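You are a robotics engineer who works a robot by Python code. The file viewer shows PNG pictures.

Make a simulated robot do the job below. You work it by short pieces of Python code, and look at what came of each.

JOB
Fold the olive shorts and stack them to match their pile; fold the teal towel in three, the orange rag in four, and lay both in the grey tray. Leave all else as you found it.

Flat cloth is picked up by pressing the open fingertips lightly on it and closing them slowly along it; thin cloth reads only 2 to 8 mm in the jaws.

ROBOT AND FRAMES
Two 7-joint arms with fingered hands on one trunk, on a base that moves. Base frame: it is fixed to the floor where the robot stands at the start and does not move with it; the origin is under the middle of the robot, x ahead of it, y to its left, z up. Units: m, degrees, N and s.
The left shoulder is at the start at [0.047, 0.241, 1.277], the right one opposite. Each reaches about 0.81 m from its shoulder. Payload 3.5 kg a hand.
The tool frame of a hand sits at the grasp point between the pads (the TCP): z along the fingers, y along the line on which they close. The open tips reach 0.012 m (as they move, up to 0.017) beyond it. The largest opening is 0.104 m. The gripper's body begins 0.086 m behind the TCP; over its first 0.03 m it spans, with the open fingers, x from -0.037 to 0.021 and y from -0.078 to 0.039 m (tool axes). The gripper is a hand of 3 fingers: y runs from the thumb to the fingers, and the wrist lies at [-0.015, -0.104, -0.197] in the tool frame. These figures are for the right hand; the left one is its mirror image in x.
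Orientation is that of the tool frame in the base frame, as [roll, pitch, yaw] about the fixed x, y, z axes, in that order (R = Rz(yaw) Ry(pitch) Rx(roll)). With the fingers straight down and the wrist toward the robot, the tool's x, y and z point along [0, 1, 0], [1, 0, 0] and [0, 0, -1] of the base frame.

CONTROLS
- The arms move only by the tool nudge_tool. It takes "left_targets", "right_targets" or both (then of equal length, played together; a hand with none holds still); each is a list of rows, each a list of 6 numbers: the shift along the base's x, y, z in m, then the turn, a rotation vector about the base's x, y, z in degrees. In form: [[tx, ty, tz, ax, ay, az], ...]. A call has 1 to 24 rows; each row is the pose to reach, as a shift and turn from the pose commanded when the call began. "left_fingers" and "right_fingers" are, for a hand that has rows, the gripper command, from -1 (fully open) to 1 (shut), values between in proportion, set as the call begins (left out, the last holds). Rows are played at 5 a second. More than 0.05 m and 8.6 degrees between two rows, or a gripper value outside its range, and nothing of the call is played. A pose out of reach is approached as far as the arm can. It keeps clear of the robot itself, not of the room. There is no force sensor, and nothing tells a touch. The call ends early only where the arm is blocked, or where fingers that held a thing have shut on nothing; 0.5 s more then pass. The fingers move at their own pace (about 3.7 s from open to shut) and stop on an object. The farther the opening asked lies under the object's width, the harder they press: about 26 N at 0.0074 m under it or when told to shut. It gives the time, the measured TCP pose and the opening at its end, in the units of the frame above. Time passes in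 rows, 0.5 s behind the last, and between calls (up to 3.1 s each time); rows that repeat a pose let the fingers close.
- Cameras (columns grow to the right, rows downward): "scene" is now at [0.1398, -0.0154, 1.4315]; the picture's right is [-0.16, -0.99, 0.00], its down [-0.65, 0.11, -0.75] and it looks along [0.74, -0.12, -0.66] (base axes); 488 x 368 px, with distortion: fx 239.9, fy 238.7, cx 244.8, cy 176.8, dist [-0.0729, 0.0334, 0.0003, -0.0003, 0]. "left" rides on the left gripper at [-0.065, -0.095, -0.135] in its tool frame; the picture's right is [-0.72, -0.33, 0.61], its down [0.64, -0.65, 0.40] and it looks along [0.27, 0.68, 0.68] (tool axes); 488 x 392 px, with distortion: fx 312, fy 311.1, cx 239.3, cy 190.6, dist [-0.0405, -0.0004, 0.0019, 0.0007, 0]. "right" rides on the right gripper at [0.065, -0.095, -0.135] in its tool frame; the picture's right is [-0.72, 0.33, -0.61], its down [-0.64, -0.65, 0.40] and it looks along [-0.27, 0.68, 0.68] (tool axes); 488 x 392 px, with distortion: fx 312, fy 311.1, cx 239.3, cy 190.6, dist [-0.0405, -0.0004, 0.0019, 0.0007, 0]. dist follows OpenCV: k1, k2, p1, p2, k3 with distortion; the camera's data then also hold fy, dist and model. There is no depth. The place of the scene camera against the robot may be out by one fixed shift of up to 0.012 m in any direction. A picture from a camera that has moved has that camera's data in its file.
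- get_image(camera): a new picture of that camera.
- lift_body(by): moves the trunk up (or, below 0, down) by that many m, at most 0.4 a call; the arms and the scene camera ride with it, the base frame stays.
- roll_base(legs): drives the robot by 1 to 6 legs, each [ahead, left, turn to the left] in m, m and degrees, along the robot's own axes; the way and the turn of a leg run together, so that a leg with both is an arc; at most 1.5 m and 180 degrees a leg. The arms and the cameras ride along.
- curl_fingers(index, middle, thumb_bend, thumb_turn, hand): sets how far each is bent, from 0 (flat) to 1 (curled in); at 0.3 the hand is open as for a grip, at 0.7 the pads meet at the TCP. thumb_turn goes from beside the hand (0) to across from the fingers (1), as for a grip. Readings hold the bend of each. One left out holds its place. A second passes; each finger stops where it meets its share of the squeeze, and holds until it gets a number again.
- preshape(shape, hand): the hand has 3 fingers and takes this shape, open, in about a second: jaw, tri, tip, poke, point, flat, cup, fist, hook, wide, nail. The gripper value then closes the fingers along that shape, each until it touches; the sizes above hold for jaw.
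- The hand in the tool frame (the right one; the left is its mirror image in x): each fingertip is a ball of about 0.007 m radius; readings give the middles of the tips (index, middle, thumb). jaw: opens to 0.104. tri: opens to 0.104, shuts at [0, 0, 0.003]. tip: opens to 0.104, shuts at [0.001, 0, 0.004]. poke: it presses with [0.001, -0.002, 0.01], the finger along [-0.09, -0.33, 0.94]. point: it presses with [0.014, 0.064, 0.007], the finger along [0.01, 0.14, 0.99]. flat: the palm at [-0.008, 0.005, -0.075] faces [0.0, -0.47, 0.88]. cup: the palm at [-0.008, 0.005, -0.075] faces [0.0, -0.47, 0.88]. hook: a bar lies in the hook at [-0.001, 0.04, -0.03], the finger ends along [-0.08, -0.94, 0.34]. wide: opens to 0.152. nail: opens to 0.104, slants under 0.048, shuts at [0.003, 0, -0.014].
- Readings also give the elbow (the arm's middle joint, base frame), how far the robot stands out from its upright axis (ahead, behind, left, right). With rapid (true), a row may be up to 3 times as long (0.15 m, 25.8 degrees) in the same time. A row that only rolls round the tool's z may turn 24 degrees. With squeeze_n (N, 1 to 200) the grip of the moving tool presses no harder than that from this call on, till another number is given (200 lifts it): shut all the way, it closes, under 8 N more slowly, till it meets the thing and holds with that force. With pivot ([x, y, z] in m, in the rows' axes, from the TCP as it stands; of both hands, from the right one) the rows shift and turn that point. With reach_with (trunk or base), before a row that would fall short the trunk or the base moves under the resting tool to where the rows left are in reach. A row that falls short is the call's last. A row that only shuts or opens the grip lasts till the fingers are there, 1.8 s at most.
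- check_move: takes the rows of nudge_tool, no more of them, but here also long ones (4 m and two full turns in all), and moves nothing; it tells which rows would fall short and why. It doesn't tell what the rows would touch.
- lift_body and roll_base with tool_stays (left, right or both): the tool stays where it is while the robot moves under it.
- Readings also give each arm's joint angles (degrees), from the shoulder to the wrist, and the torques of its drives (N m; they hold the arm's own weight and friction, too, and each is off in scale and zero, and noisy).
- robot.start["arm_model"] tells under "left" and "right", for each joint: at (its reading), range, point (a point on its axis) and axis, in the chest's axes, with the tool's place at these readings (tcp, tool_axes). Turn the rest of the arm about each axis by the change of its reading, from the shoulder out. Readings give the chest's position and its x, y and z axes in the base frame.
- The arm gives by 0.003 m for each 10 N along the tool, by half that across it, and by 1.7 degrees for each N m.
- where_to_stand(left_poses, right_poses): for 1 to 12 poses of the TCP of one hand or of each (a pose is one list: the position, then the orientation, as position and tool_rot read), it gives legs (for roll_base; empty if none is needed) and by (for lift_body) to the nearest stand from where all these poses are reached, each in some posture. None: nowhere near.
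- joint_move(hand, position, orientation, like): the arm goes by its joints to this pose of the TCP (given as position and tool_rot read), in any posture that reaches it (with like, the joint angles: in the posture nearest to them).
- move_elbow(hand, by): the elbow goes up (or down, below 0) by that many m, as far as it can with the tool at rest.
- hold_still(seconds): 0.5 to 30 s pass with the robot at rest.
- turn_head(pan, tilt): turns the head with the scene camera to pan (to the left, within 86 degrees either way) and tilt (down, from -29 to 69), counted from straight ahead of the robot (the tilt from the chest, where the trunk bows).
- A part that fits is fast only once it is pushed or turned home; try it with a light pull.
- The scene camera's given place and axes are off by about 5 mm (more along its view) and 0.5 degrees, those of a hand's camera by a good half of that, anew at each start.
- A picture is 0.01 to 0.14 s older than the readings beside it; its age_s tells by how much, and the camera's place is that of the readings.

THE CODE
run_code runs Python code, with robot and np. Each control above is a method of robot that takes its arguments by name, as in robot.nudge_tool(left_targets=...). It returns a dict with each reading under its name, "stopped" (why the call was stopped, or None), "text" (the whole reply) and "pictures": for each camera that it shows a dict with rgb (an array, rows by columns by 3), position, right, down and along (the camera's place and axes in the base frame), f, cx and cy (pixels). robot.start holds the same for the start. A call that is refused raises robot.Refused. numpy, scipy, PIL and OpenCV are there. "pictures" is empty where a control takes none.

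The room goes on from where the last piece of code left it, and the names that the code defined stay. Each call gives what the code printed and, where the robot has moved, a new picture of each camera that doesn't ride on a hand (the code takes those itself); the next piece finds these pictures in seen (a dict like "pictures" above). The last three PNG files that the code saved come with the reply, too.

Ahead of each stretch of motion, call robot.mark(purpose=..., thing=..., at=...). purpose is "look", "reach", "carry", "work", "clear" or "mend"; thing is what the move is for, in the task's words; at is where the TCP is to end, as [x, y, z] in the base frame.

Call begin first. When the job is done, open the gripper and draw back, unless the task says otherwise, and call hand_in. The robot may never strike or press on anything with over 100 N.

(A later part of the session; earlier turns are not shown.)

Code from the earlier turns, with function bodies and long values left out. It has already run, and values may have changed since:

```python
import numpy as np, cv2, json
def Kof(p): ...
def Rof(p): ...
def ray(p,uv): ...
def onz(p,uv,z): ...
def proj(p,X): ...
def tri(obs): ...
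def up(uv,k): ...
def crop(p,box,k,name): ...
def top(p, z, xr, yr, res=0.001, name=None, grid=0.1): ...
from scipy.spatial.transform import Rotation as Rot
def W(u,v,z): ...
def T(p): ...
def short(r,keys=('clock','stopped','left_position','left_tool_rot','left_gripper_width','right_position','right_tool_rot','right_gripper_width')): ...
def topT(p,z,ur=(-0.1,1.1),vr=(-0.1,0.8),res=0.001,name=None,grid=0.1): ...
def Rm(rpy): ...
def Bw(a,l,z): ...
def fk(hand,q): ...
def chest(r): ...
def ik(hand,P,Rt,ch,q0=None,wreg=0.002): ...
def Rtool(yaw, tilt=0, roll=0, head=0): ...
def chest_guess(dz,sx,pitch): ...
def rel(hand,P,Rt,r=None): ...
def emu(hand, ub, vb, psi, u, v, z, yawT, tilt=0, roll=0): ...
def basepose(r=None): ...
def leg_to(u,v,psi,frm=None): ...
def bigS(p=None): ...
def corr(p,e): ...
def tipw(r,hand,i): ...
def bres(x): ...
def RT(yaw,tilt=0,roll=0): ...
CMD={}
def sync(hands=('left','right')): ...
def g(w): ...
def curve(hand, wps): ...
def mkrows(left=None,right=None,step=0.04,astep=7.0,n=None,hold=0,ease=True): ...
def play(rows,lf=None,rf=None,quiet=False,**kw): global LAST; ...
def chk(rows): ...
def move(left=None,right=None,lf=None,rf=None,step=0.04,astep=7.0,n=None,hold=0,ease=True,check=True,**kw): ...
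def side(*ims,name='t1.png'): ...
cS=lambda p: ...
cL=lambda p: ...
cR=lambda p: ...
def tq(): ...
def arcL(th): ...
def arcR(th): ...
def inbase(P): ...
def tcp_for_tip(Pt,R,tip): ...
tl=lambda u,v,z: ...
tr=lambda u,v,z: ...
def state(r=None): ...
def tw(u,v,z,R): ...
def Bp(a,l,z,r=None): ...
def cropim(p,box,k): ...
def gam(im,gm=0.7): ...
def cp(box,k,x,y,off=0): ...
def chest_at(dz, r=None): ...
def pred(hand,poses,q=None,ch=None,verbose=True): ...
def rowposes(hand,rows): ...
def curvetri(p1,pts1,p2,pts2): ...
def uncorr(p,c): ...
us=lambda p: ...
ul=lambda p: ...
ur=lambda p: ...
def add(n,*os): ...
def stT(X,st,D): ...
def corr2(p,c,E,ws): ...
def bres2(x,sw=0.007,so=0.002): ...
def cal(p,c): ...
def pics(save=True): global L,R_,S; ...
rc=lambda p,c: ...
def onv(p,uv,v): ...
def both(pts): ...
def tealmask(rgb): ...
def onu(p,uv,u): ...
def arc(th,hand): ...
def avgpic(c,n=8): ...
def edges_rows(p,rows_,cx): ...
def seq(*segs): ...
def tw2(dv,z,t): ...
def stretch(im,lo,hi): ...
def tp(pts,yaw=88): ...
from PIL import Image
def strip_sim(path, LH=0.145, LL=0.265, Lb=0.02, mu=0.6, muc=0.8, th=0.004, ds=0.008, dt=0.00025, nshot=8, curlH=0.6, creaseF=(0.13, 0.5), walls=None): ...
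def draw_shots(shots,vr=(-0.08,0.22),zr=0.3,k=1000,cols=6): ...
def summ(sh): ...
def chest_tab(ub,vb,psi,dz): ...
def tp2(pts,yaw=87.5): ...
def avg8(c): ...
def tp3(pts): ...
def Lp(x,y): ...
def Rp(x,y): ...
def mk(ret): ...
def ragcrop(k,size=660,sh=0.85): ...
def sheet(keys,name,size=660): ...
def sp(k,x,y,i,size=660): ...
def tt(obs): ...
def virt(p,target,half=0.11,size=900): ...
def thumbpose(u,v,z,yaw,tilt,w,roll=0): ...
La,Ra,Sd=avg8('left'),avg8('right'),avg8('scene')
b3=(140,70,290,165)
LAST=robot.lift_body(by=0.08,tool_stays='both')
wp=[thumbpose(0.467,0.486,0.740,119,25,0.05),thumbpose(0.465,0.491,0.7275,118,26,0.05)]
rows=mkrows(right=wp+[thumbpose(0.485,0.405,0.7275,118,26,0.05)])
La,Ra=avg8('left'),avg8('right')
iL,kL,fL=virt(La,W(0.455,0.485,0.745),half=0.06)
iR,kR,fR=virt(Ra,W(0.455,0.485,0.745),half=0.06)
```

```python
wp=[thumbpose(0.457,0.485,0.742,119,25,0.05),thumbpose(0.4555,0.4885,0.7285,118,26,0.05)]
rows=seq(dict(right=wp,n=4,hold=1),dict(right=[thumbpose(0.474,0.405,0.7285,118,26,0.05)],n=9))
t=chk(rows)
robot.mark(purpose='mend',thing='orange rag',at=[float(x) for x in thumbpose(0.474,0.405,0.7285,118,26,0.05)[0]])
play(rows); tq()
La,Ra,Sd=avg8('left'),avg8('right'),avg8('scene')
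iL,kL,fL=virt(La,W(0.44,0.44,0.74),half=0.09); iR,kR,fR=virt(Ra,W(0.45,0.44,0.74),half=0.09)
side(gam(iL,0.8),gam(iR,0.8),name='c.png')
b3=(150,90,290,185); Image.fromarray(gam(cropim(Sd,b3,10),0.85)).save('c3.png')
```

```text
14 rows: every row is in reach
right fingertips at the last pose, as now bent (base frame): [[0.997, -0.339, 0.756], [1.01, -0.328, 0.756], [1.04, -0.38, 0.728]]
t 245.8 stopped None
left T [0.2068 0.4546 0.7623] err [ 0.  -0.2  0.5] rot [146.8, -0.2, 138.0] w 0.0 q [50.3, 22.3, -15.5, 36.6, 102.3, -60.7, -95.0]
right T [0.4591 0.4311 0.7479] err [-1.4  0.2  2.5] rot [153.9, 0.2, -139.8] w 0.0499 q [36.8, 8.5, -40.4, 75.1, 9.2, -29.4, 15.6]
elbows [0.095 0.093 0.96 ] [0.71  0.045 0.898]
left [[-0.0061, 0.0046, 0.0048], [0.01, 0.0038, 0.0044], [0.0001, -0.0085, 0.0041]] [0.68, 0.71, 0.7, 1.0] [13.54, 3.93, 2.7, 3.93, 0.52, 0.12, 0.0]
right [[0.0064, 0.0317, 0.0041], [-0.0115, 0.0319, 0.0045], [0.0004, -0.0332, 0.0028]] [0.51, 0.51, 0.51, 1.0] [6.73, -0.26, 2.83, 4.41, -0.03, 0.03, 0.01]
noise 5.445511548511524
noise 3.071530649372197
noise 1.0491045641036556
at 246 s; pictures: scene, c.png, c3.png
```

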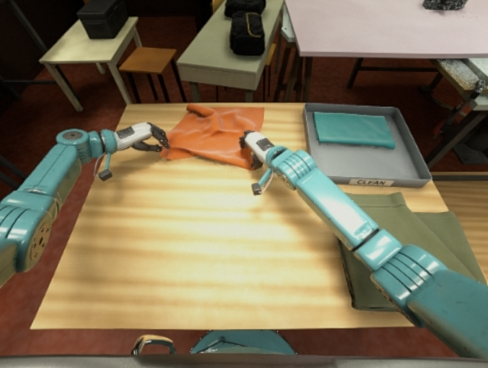

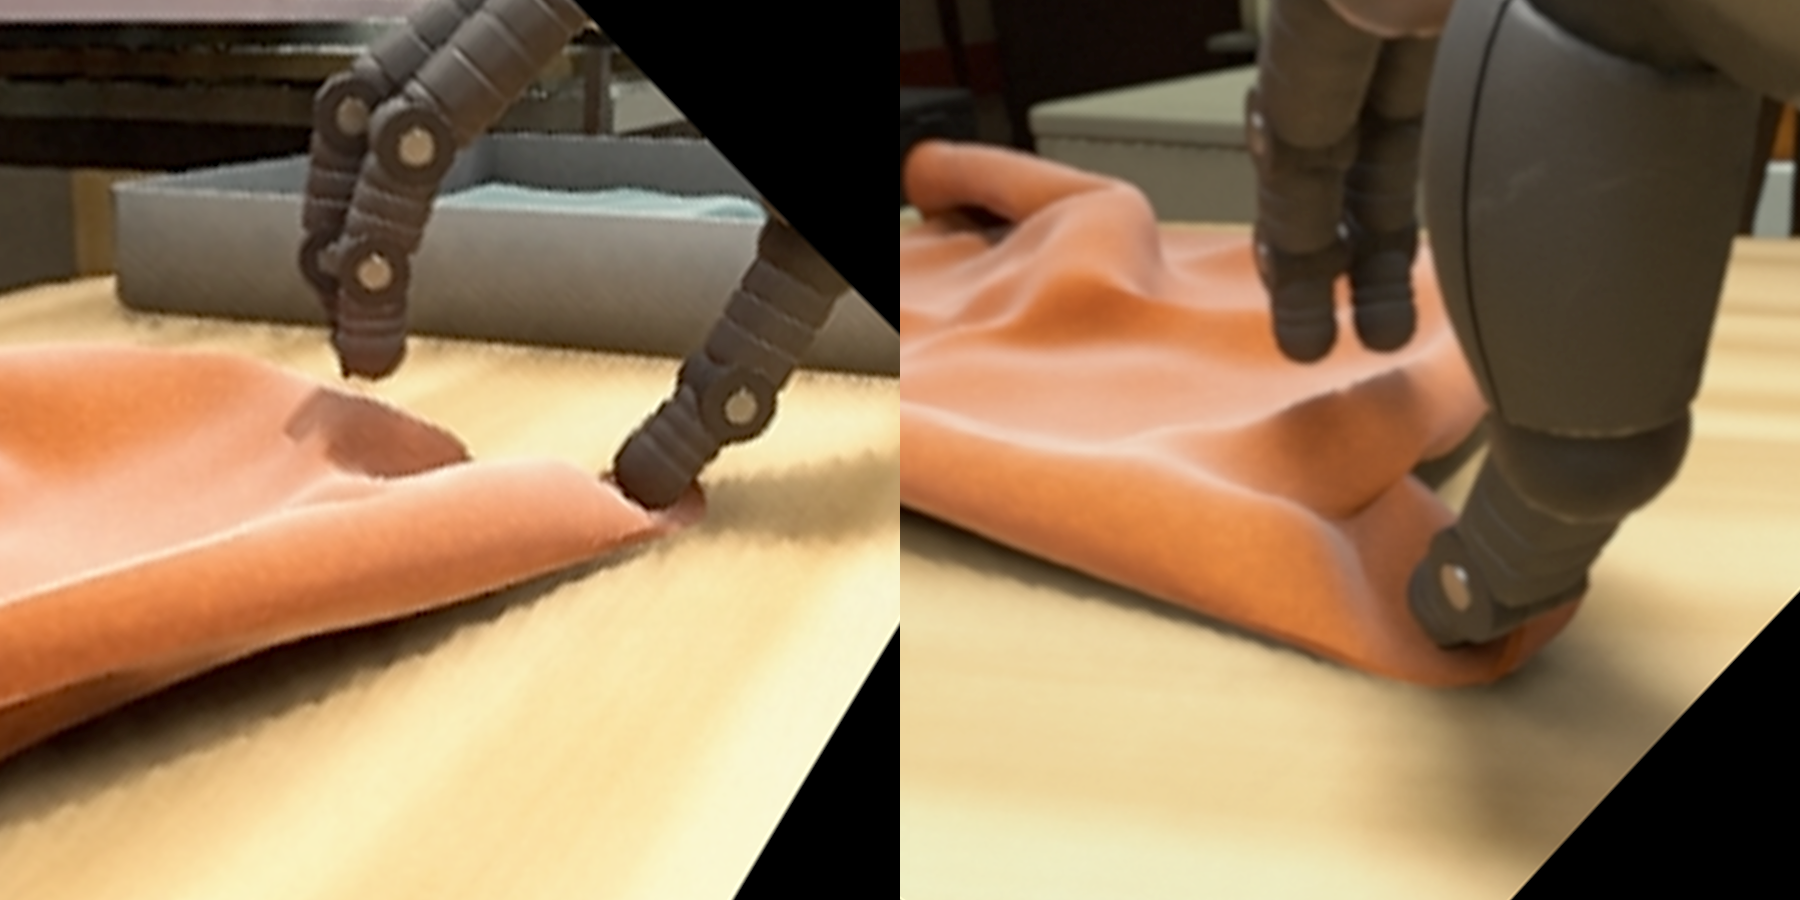

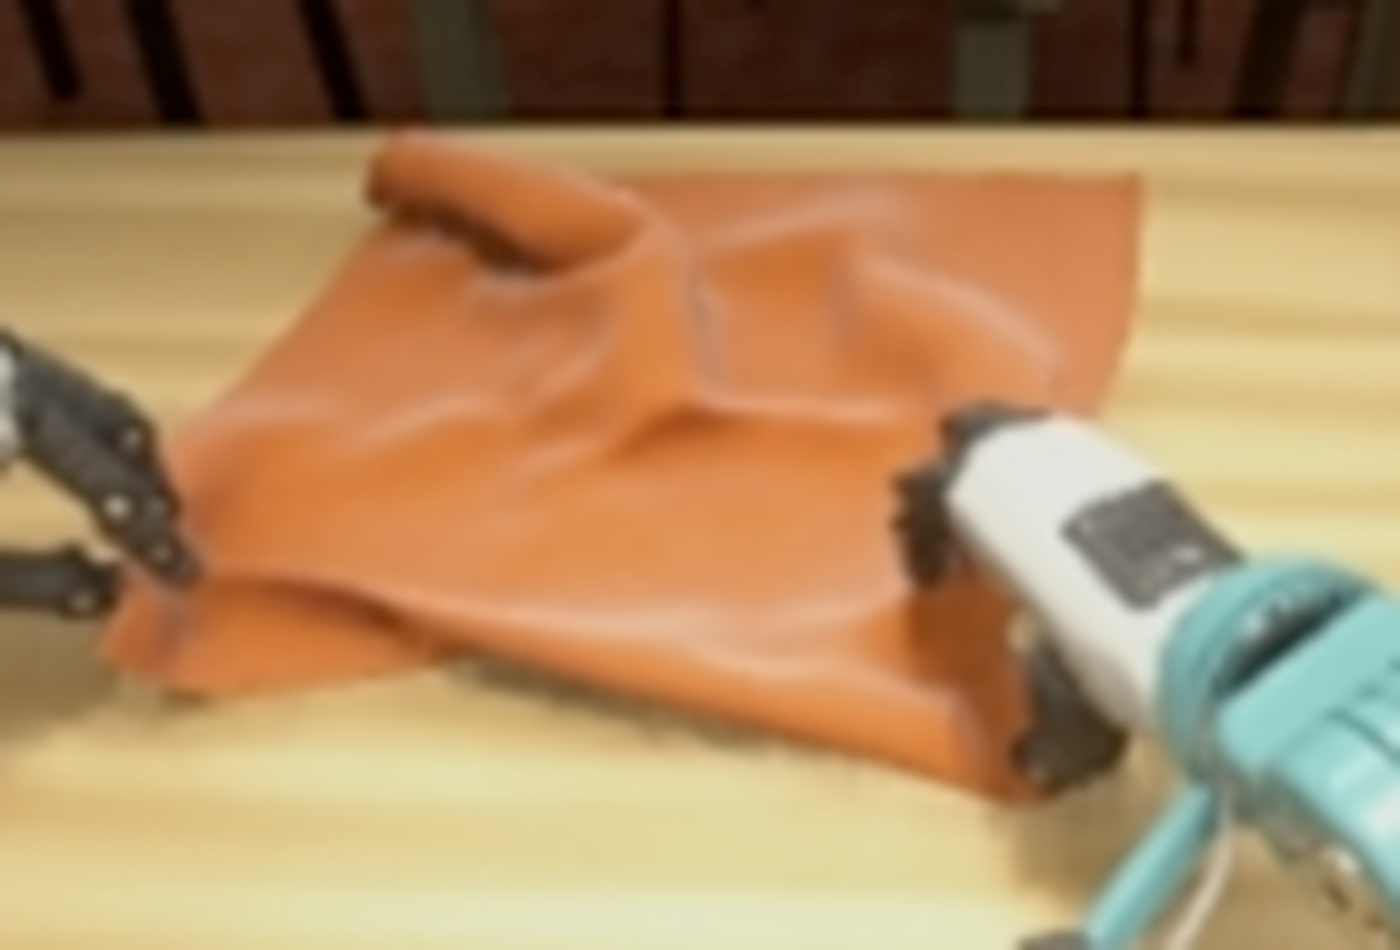

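```python
N=6; rowsR=[]
P0,R0_=CMD['right']
for i in range(1,N+1):
    s=i/N
    w=max(0.042,0.05-0.0056*i)
    P,Rr=thumbpose(0.474+0.001*s,0.405,0.7285+0.0003*s,118+8*s,26-26*s,w)
    rowsR.append(list(map(float,np.r_[P-P0,Rot.from_matrix(Rr@R0_.T).as_rotvec(degrees=True)])))
rows=dict(right=rowsR); t=chk(rows)
if 'fall short' not in t:
    robot.mark(purpose='reach',thing='orange rag',at=[float(x) for x in P])
    play(rows,rf=g(0.042)); tq()
    La,Ra=avg8('left'),avg8('right')
    iL,kL,fL=virt(La,W(0.45,0.43,0.74),half=0.07); iR,kR,fR=virt(Ra,W(0.45,0.43,0.74),half=0.07)
    side(gam(iL,0.8),gam(iR,0.8),name='c2.png')
    P,Rr=CMD['right']
    move(right=[(P,Rr)],n=1,hold=8,rf=1.0); tq()
    La,Ra=avg8('left'),avg8('right')
    iL,kL,fL=virt(La,W(0.45,0.43,0.74),half=0.07); iR,kR,fR=virt(Ra,W(0.45,0.43,0.74),half=0.07)
    side(gam(iL,0.8),gam(iR,0.8),name='c.png')
```

```text
6 rows: every row is in reach
right fingertips at the last pose, as now bent (base frame): [[0.992, -0.343, 0.727], [1.003, -0.331, 0.727], [1.043, -0.383, 0.728]]
t 247.6 stopped None
left T [0.207  0.4544 0.7623] err [ 0.2 -0.3  0.5] rot [146.8, -0.2, 138.0] w 0.0 q [50.3, 22.3, -15.5, 36.6, 102.3, -60.7, -95.0]
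right T [0.4575 0.4286 0.7331] err [-0.1 -0.3  1.8] rot [-179.9, 0.1, -131.7] w 0.0434 q [56.0, 3.9, -49.7, 56.1, 35.2, -51.6, 0.4]
elbows [0.095 0.093 0.96 ] [0.682 0.12  0.961]
left [[-0.0061, 0.0046, 0.0048], [0.0102, 0.0032, 0.006], [0.0001, -0.0085, 0.0041]] [0.68, 0.7, 0.7, 1.0] [13.91, 4.02, 2.43, 3.86, 0.52, 0.14, -0.03]
right [[0.0061, 0.0282, 0.0044], [-0.0108, 0.0277, 0.0049], [0.0, -0.0315, 0.0029]] [0.53, 0.54, 0.52, 1.0] [9.71, -0.82, 3.34, 3.07, -0.11, -0.03, 0.0]
noise 6.134238608781054
noise 3.836162683415921
t 251.9 stopped None
left T [0.2068 0.4545 0.7624] err [ 0.  -0.3  0.6] rot [146.8, -0.2, 138.0] w 0.0 q [50.3, 22.3, -15.5, 36.6, 102.3, -60.7, -95.0]
right T [0.4571 0.4286 0.7338] err [-0.5 -0.4  2.5] rot [180.0, 0.1, -131.7] w 0.0 q [56.0, 3.9, -49.7, 56.2, 35.1, -51.7, 0.5]
elbows [0.095 0.093 0.96 ] [0.682 0.12  0.961]
left [[-0.0061, 0.0046, 0.0048], [0.0102, 0.0032, 0.006], [0.0001, -0.0085, 0.0041]] [0.68, 0.7, 0.7, 1.0] [13.44, 3.83, 2.33, 4.06, 0.55, 0.09, 0.0]
right [[0.0057, 0.0032, 0.0035], [-0.0093, 0.0041, 0.0048], [0.0017, -0.01, 0.003]] [0.7, 0.71, 0.7, 1.0] [9.07, -0.65, 3.15, 3.17, -0.15, -0.01, -0.01]
noise 8.806576320474106
noise 7.1602363194602585
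at 252 s; pictures: scene, c2.png, c.png
```

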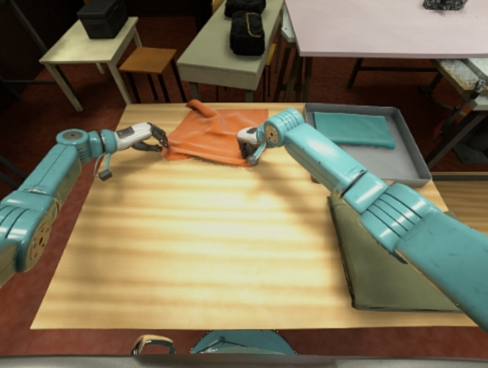

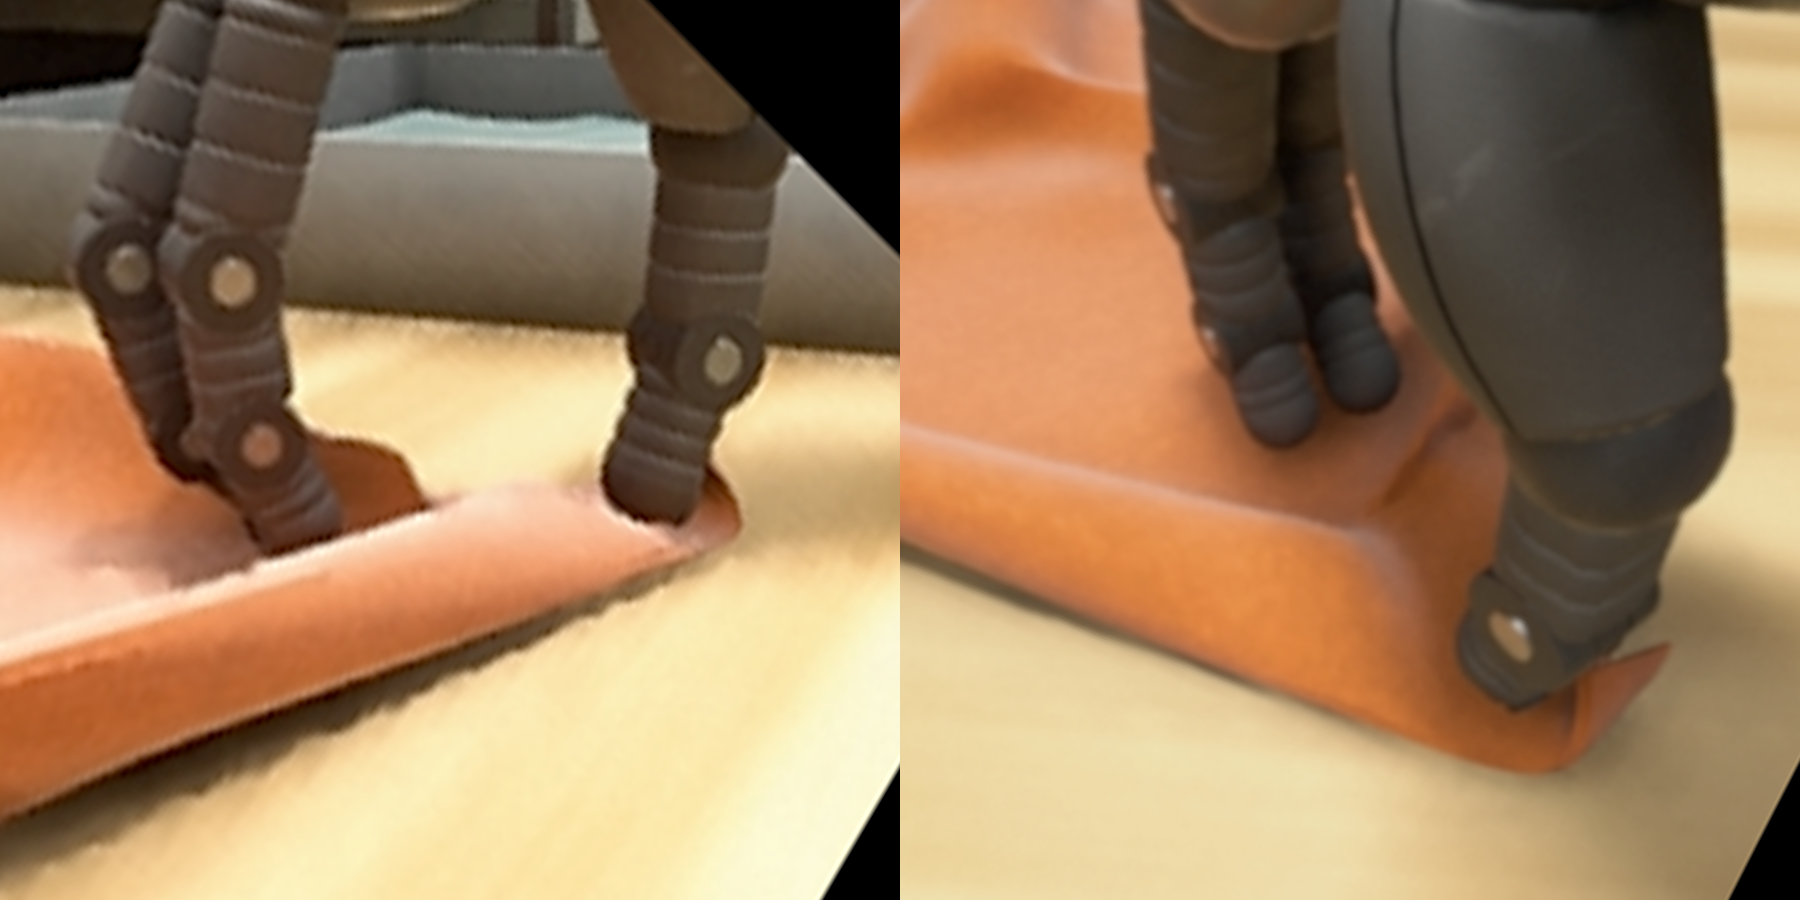

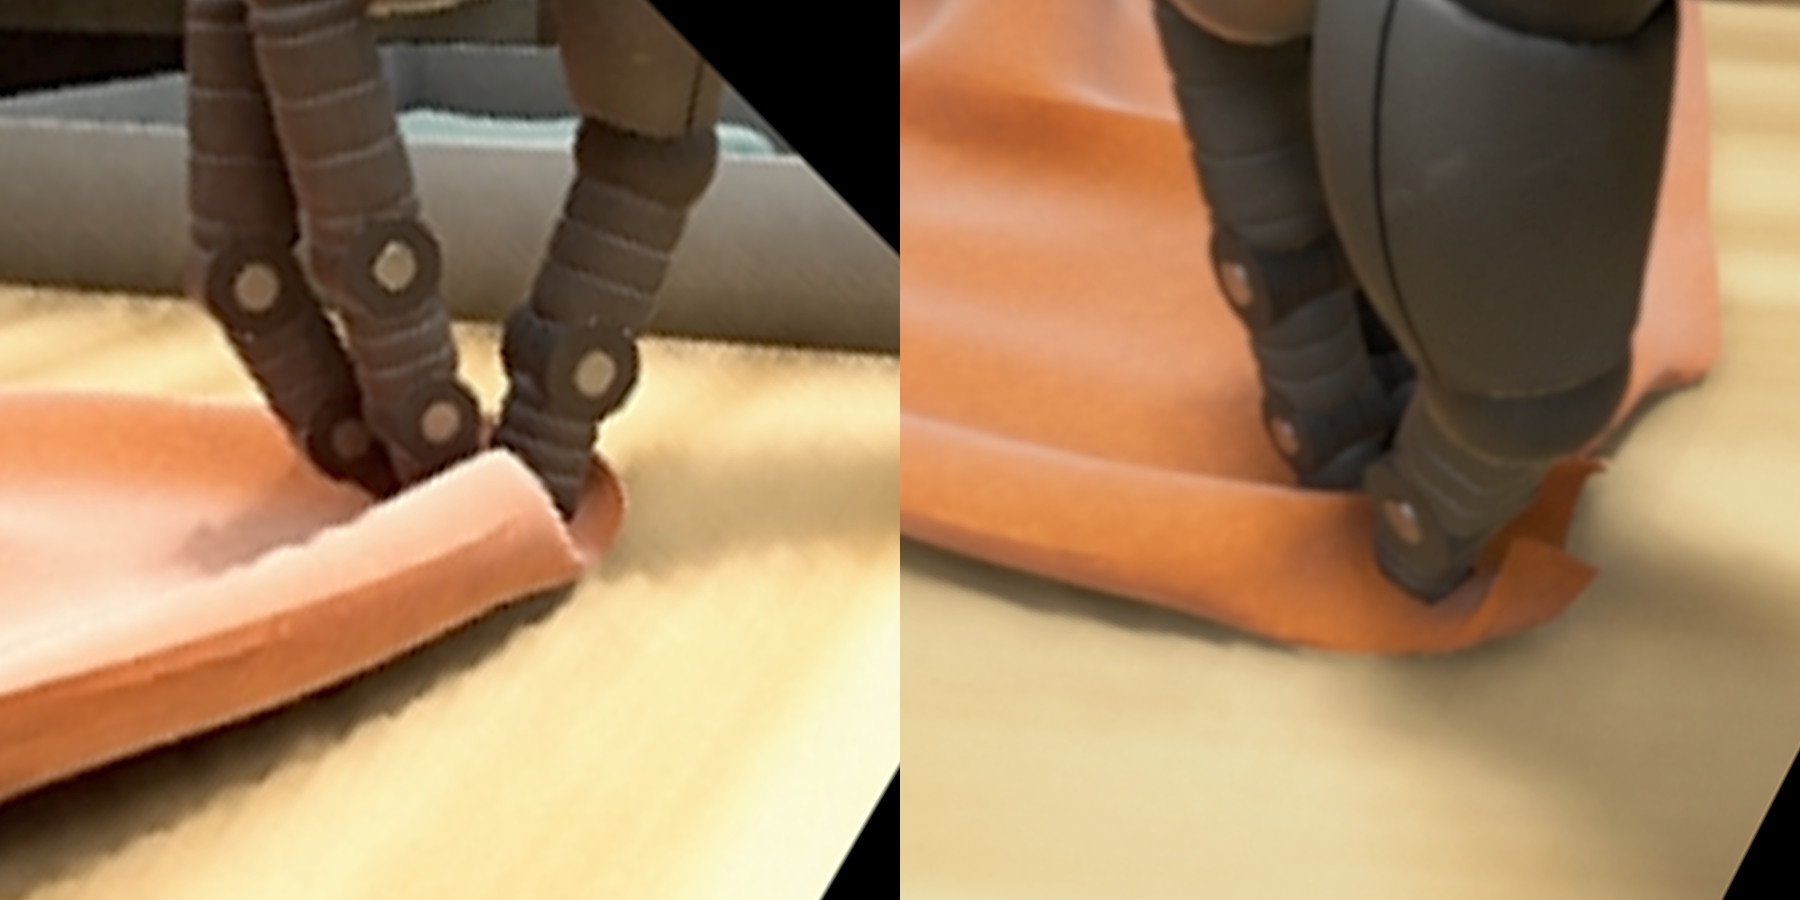

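```python
wl=[(W(0.203,0.452,0.80),RT(38,33)),(W(0.20,0.47,0.93),RT(46,33)),(W(0.20,0.49,1.06),RT(52,33))]
wr=[(W(0.458,0.432,0.785),RT(125,4)),(W(0.459,0.465,0.925),RT(122,14)),(W(0.46,0.49,1.06),RT(120,22))]
rows=mkrows(left=wl,right=wr,step=0.035); t=chk(rows)
for h in rows: pred(h,rowposes(h,rows))
if 'fall short' not in t:
    robot.mark(purpose='work',thing='orange rag',at=[float(x) for x in W(0.33,0.49,1.06)])
    play(rows); robot.hold_still(seconds=0.5)
    La,Ra,Sd=avg8('left'),avg8('right'),avg8('scene'); pics(); bigS()
```

```text
12 rows: every row is in reach
left fingertips at the last pose, as now bent (base frame): [[0.763, -0.352, 1.059], [0.748, -0.346, 1.058], [0.752, -0.36, 1.053]]
right fingertips at the last pose, as now bent (base frame): [[1.002, -0.301, 1.058], [1.012, -0.289, 1.057], [1.013, -0.306, 1.053]]
left end q [ 64.  38. -23.  82.  76. -57. -23.] maxerr 0.0 elbow end [0.028 0.103 1.034] lowest [0.075 0.071 0.951]
right end q [ 75.   8. -38.  80.  35. -70.  13.] maxerr 0.0 elbow end [0.711 0.171 1.051] lowest [0.69  0.118 0.959]
t 254.9 stopped None
left T [0.1994 0.4901 1.0609] err [-0.6  0.   0.9] rot [147.0, -0.1, 154.2] w 0.0 q [64.0, 37.2, -22.0, 81.5, 75.5, -57.8, -23.7]
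right T [0.4601 0.4903 1.0603] err [0.  0.4 0.3] rot [158.0, 0.3, -137.6] w 0.0 q [75.5, 8.9, -38.7, 80.2, 35.5, -69.2, 13.7]
elbows [0.029 0.104 1.034] [0.713 0.172 1.053]
noise 4.971805319570083
noise 3.9339609558454907
noise 1.3867625350539734
at 257 s; pictures: scene, h.png, s1.png
```

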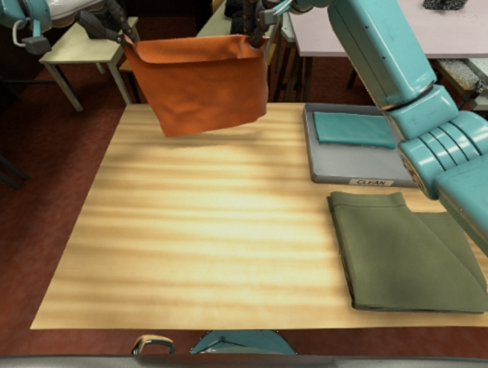

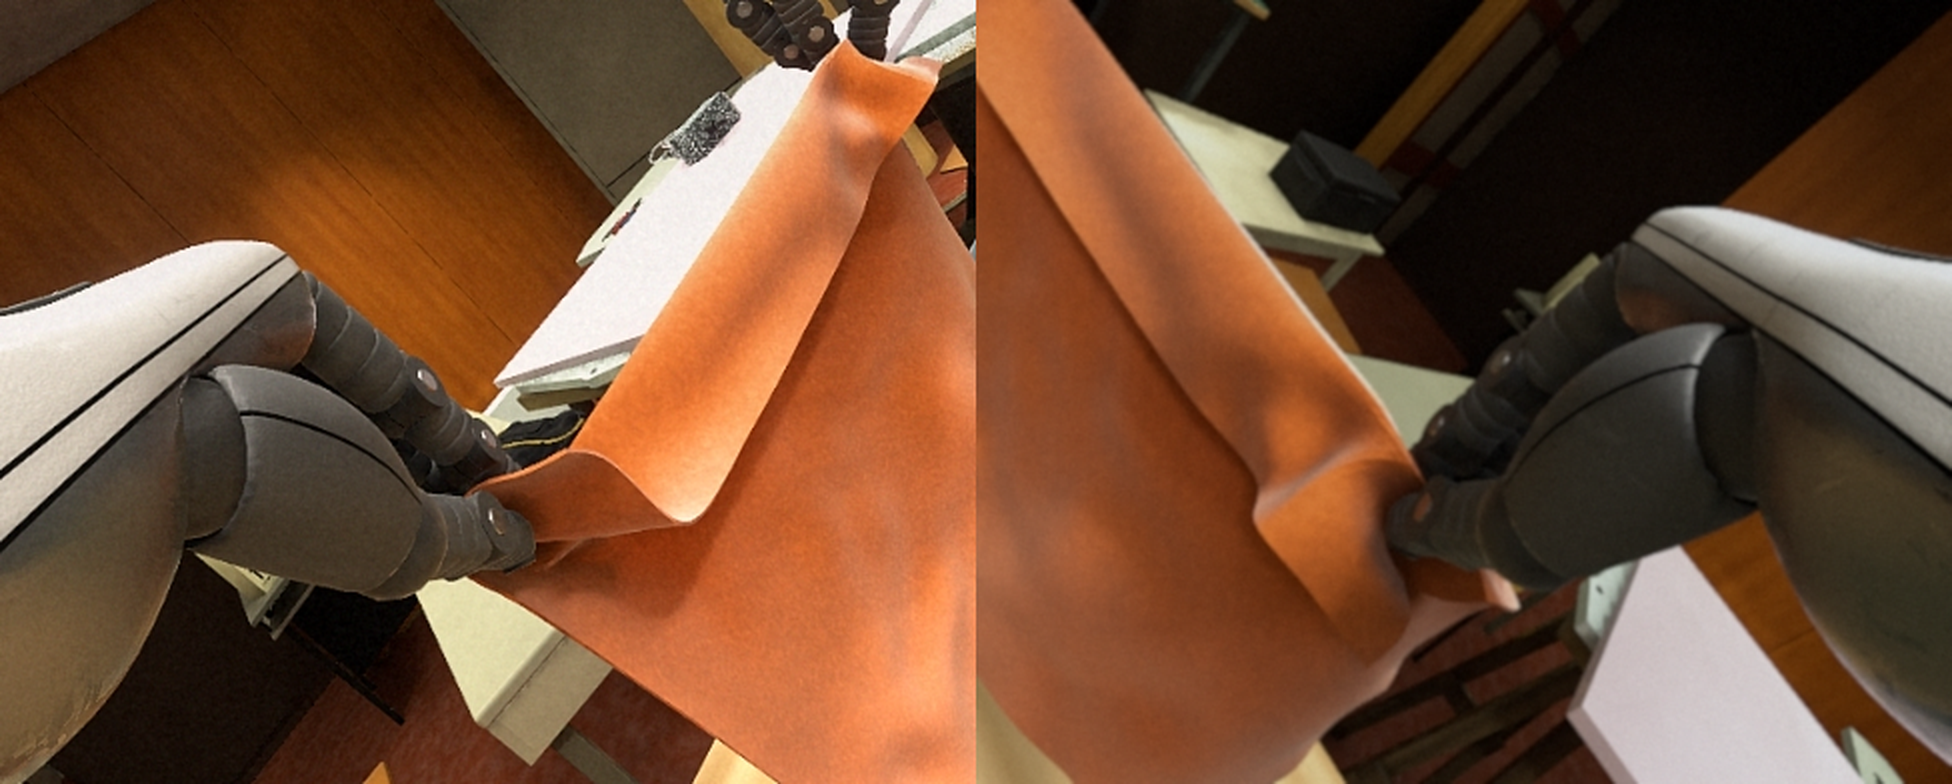

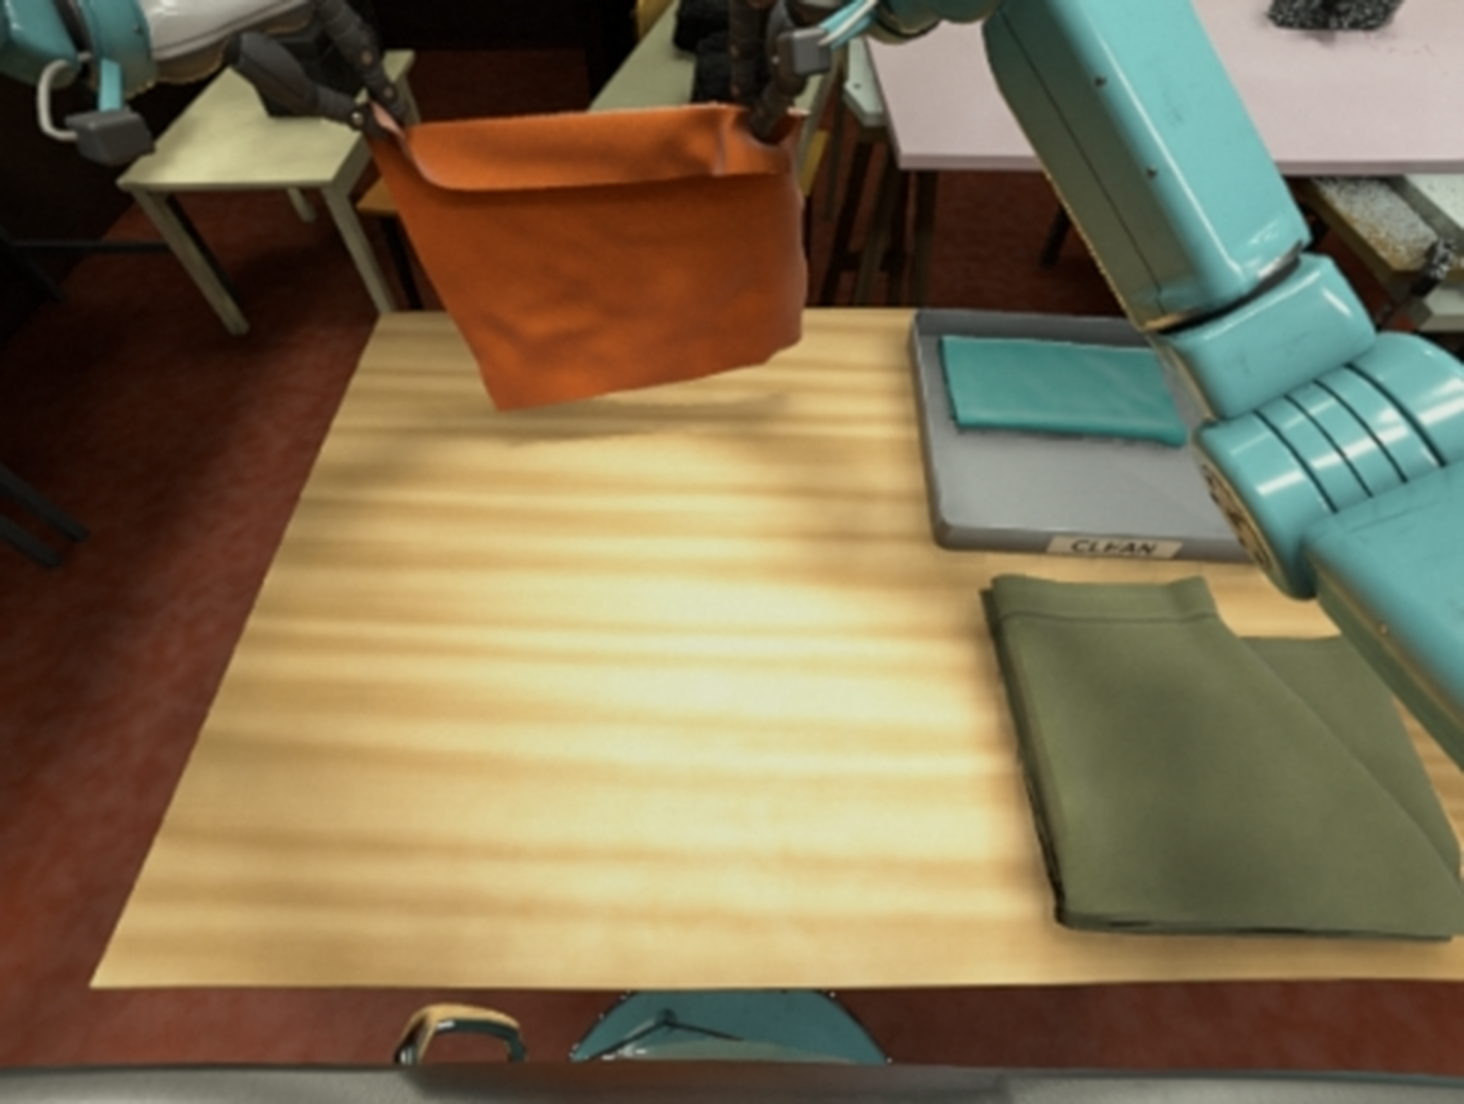

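```python
b4=(110,25,280,150); Image.fromarray(gam(cropim(Sd,b4,9),0.7)).save('c3.png')
for nm,p in [('BL',(500,410)),('B1',(765,362)),('BR',(802,340)),('Rmid',(808,270)),('hemL',(450,190)),('hemM',(600,188)),('crest',(600,112))]:
    print(nm,[onv(Sd,up(p,3),v).round(3) for v in (0.47,0.50,0.53)])
print('hem', tt([(Sd,up((445,188),3)),(La,up((695,520),2))]))
```

```text
BL [array([0.216, 0.47 , 0.786]), array([0.202, 0.5  , 0.755]), array([0.188, 0.53 , 0.725])]
B1 [array([0.474, 0.47 , 0.847]), array([0.475, 0.5  , 0.821]), array([0.477, 0.53 , 0.794])]
BR [array([0.506, 0.47 , 0.873]), array([0.509, 0.5  , 0.848]), array([0.512, 0.53 , 0.823])]
Rmid [array([0.505, 0.47 , 0.945]), array([0.508, 0.5  , 0.924]), array([0.512, 0.53 , 0.903])]
hemL [array([0.239, 0.47 , 1.014]), array([0.226, 0.5  , 0.997]), array([0.214, 0.53 , 0.98 ])]
hemM [array([0.349, 0.47 , 1.014]), array([0.343, 0.5  , 0.997]), array([0.337, 0.53 , 0.981])]
crest [array([0.357, 0.47 , 1.068]), array([0.351, 0.5  , 1.054]), array([0.346, 0.53 , 1.041])]
hem (array([0.235 , 0.4719, 1.0146]), [0.0003, 0.0003])
at 257 s; pictures: c3.png
```

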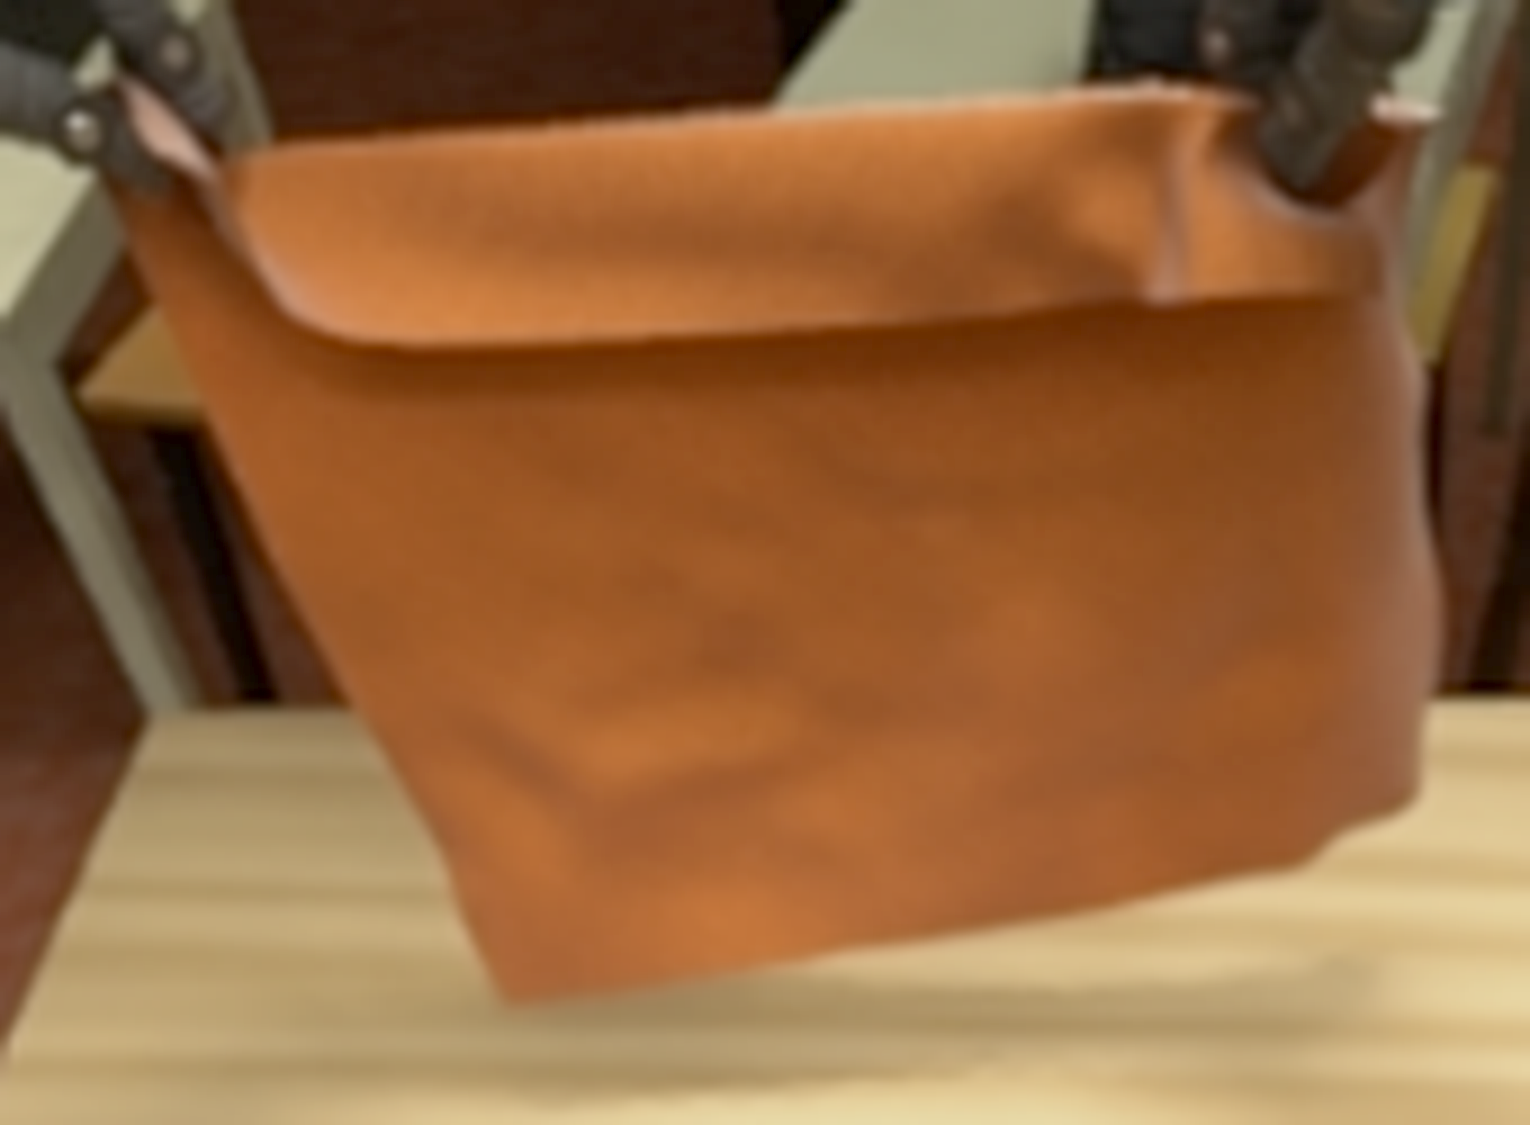

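```python
pp=[(0.47,1.012),(0.42,0.972),(0.33,0.893),(0.243,0.812),(0.198,0.772)]
yl=[(51,33),(48,33),(42,35),(36,37),(32,39)]; yr=[(120,21),(120,19),(120,14),(121,8),(122,3)]
wl=[(W(0.20,v,z+0.003),RT(*a)) for (v,z),a in zip(pp,yl)]+[(W(0.20,0.201,0.748),RT(30,40))]
wr=[(W(0.461,v+0.003,z-0.004),RT(*a)) for (v,z),a in zip(pp,yr)]+[(W(0.461,0.206,0.741),RT(122,0))]
rows=mkrows(left=wl,right=wr,step=0.026); t=chk(rows)
oo=[pred(h,rowposes(h,rows)) for h in rows]
ok=all(x[2][2]>0.855 or x[2][1]<-0.07 for o in oo for x in o)
print(ok,[x[2] for x in oo[1][::3]])
if 'fall short' not in t and ok:
    robot.mark(purpose='work',thing='orange rag',at=[float(x) for x in W(0.33,0.2,0.745)])
    play(rows)
    La,Ra,Sd=avg8('left'),avg8('right'),avg8('scene'); pics(); bigS()
```

```text
21 rows: every row is in reach
left fingertips at the last pose, as now bent (base frame): [[0.826, -0.637, 0.749], [0.813, -0.627, 0.746], [0.813, -0.64, 0.741]]
right fingertips at the last pose, as now bent (base frame): [[1.063, -0.579, 0.737], [1.074, -0.568, 0.736], [1.076, -0.585, 0.737]]
left end q [ -7.  32.   6.  95. 113. -61. -94.] maxerr 0.0 elbow end [ 0.041 -0.158  0.904] lowest [ 0.041 -0.158  0.904]
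right end q [ 30.  22. -59. 116.   9. -74.  34.] maxerr 0.0 elbow end [0.775 0.    0.89 ] lowest [ 0.777 -0.001  0.89 ]
True [array([0.715, 0.168, 1.045]), array([0.729, 0.146, 1.004]), array([0.747, 0.119, 0.97 ]), array([0.761, 0.09 , 0.943]), array([0.769, 0.057, 0.919]), array([0.778, 0.025, 0.902]), array([ 0.781, -0.001,  0.891])]
t 263.6 stopped None
left T [0.1989 0.2008 0.7489] err [-1.  -0.4  0.9] rot [139.8, 0.0, 132.2] w 0.0 q [-7.5, 33.6, 4.4, 94.3, 115.6, -59.8, -95.5]
right T [0.4602 0.2067 0.7413] err [-1.   0.5  0.3] rot [180.0, 0.0, -135.9] w 0.0 q [30.2, 22.3, -60.1, 115.6, 9.0, -74.1, 34.8]
elbows [ 0.034 -0.158  0.909] [0.776 0.003 0.891]
noise 5.440122363449003
noise 5.807615263295267
noise 1.0516189881337414
at 264 s; pictures: scene, h.png, s1.png
```

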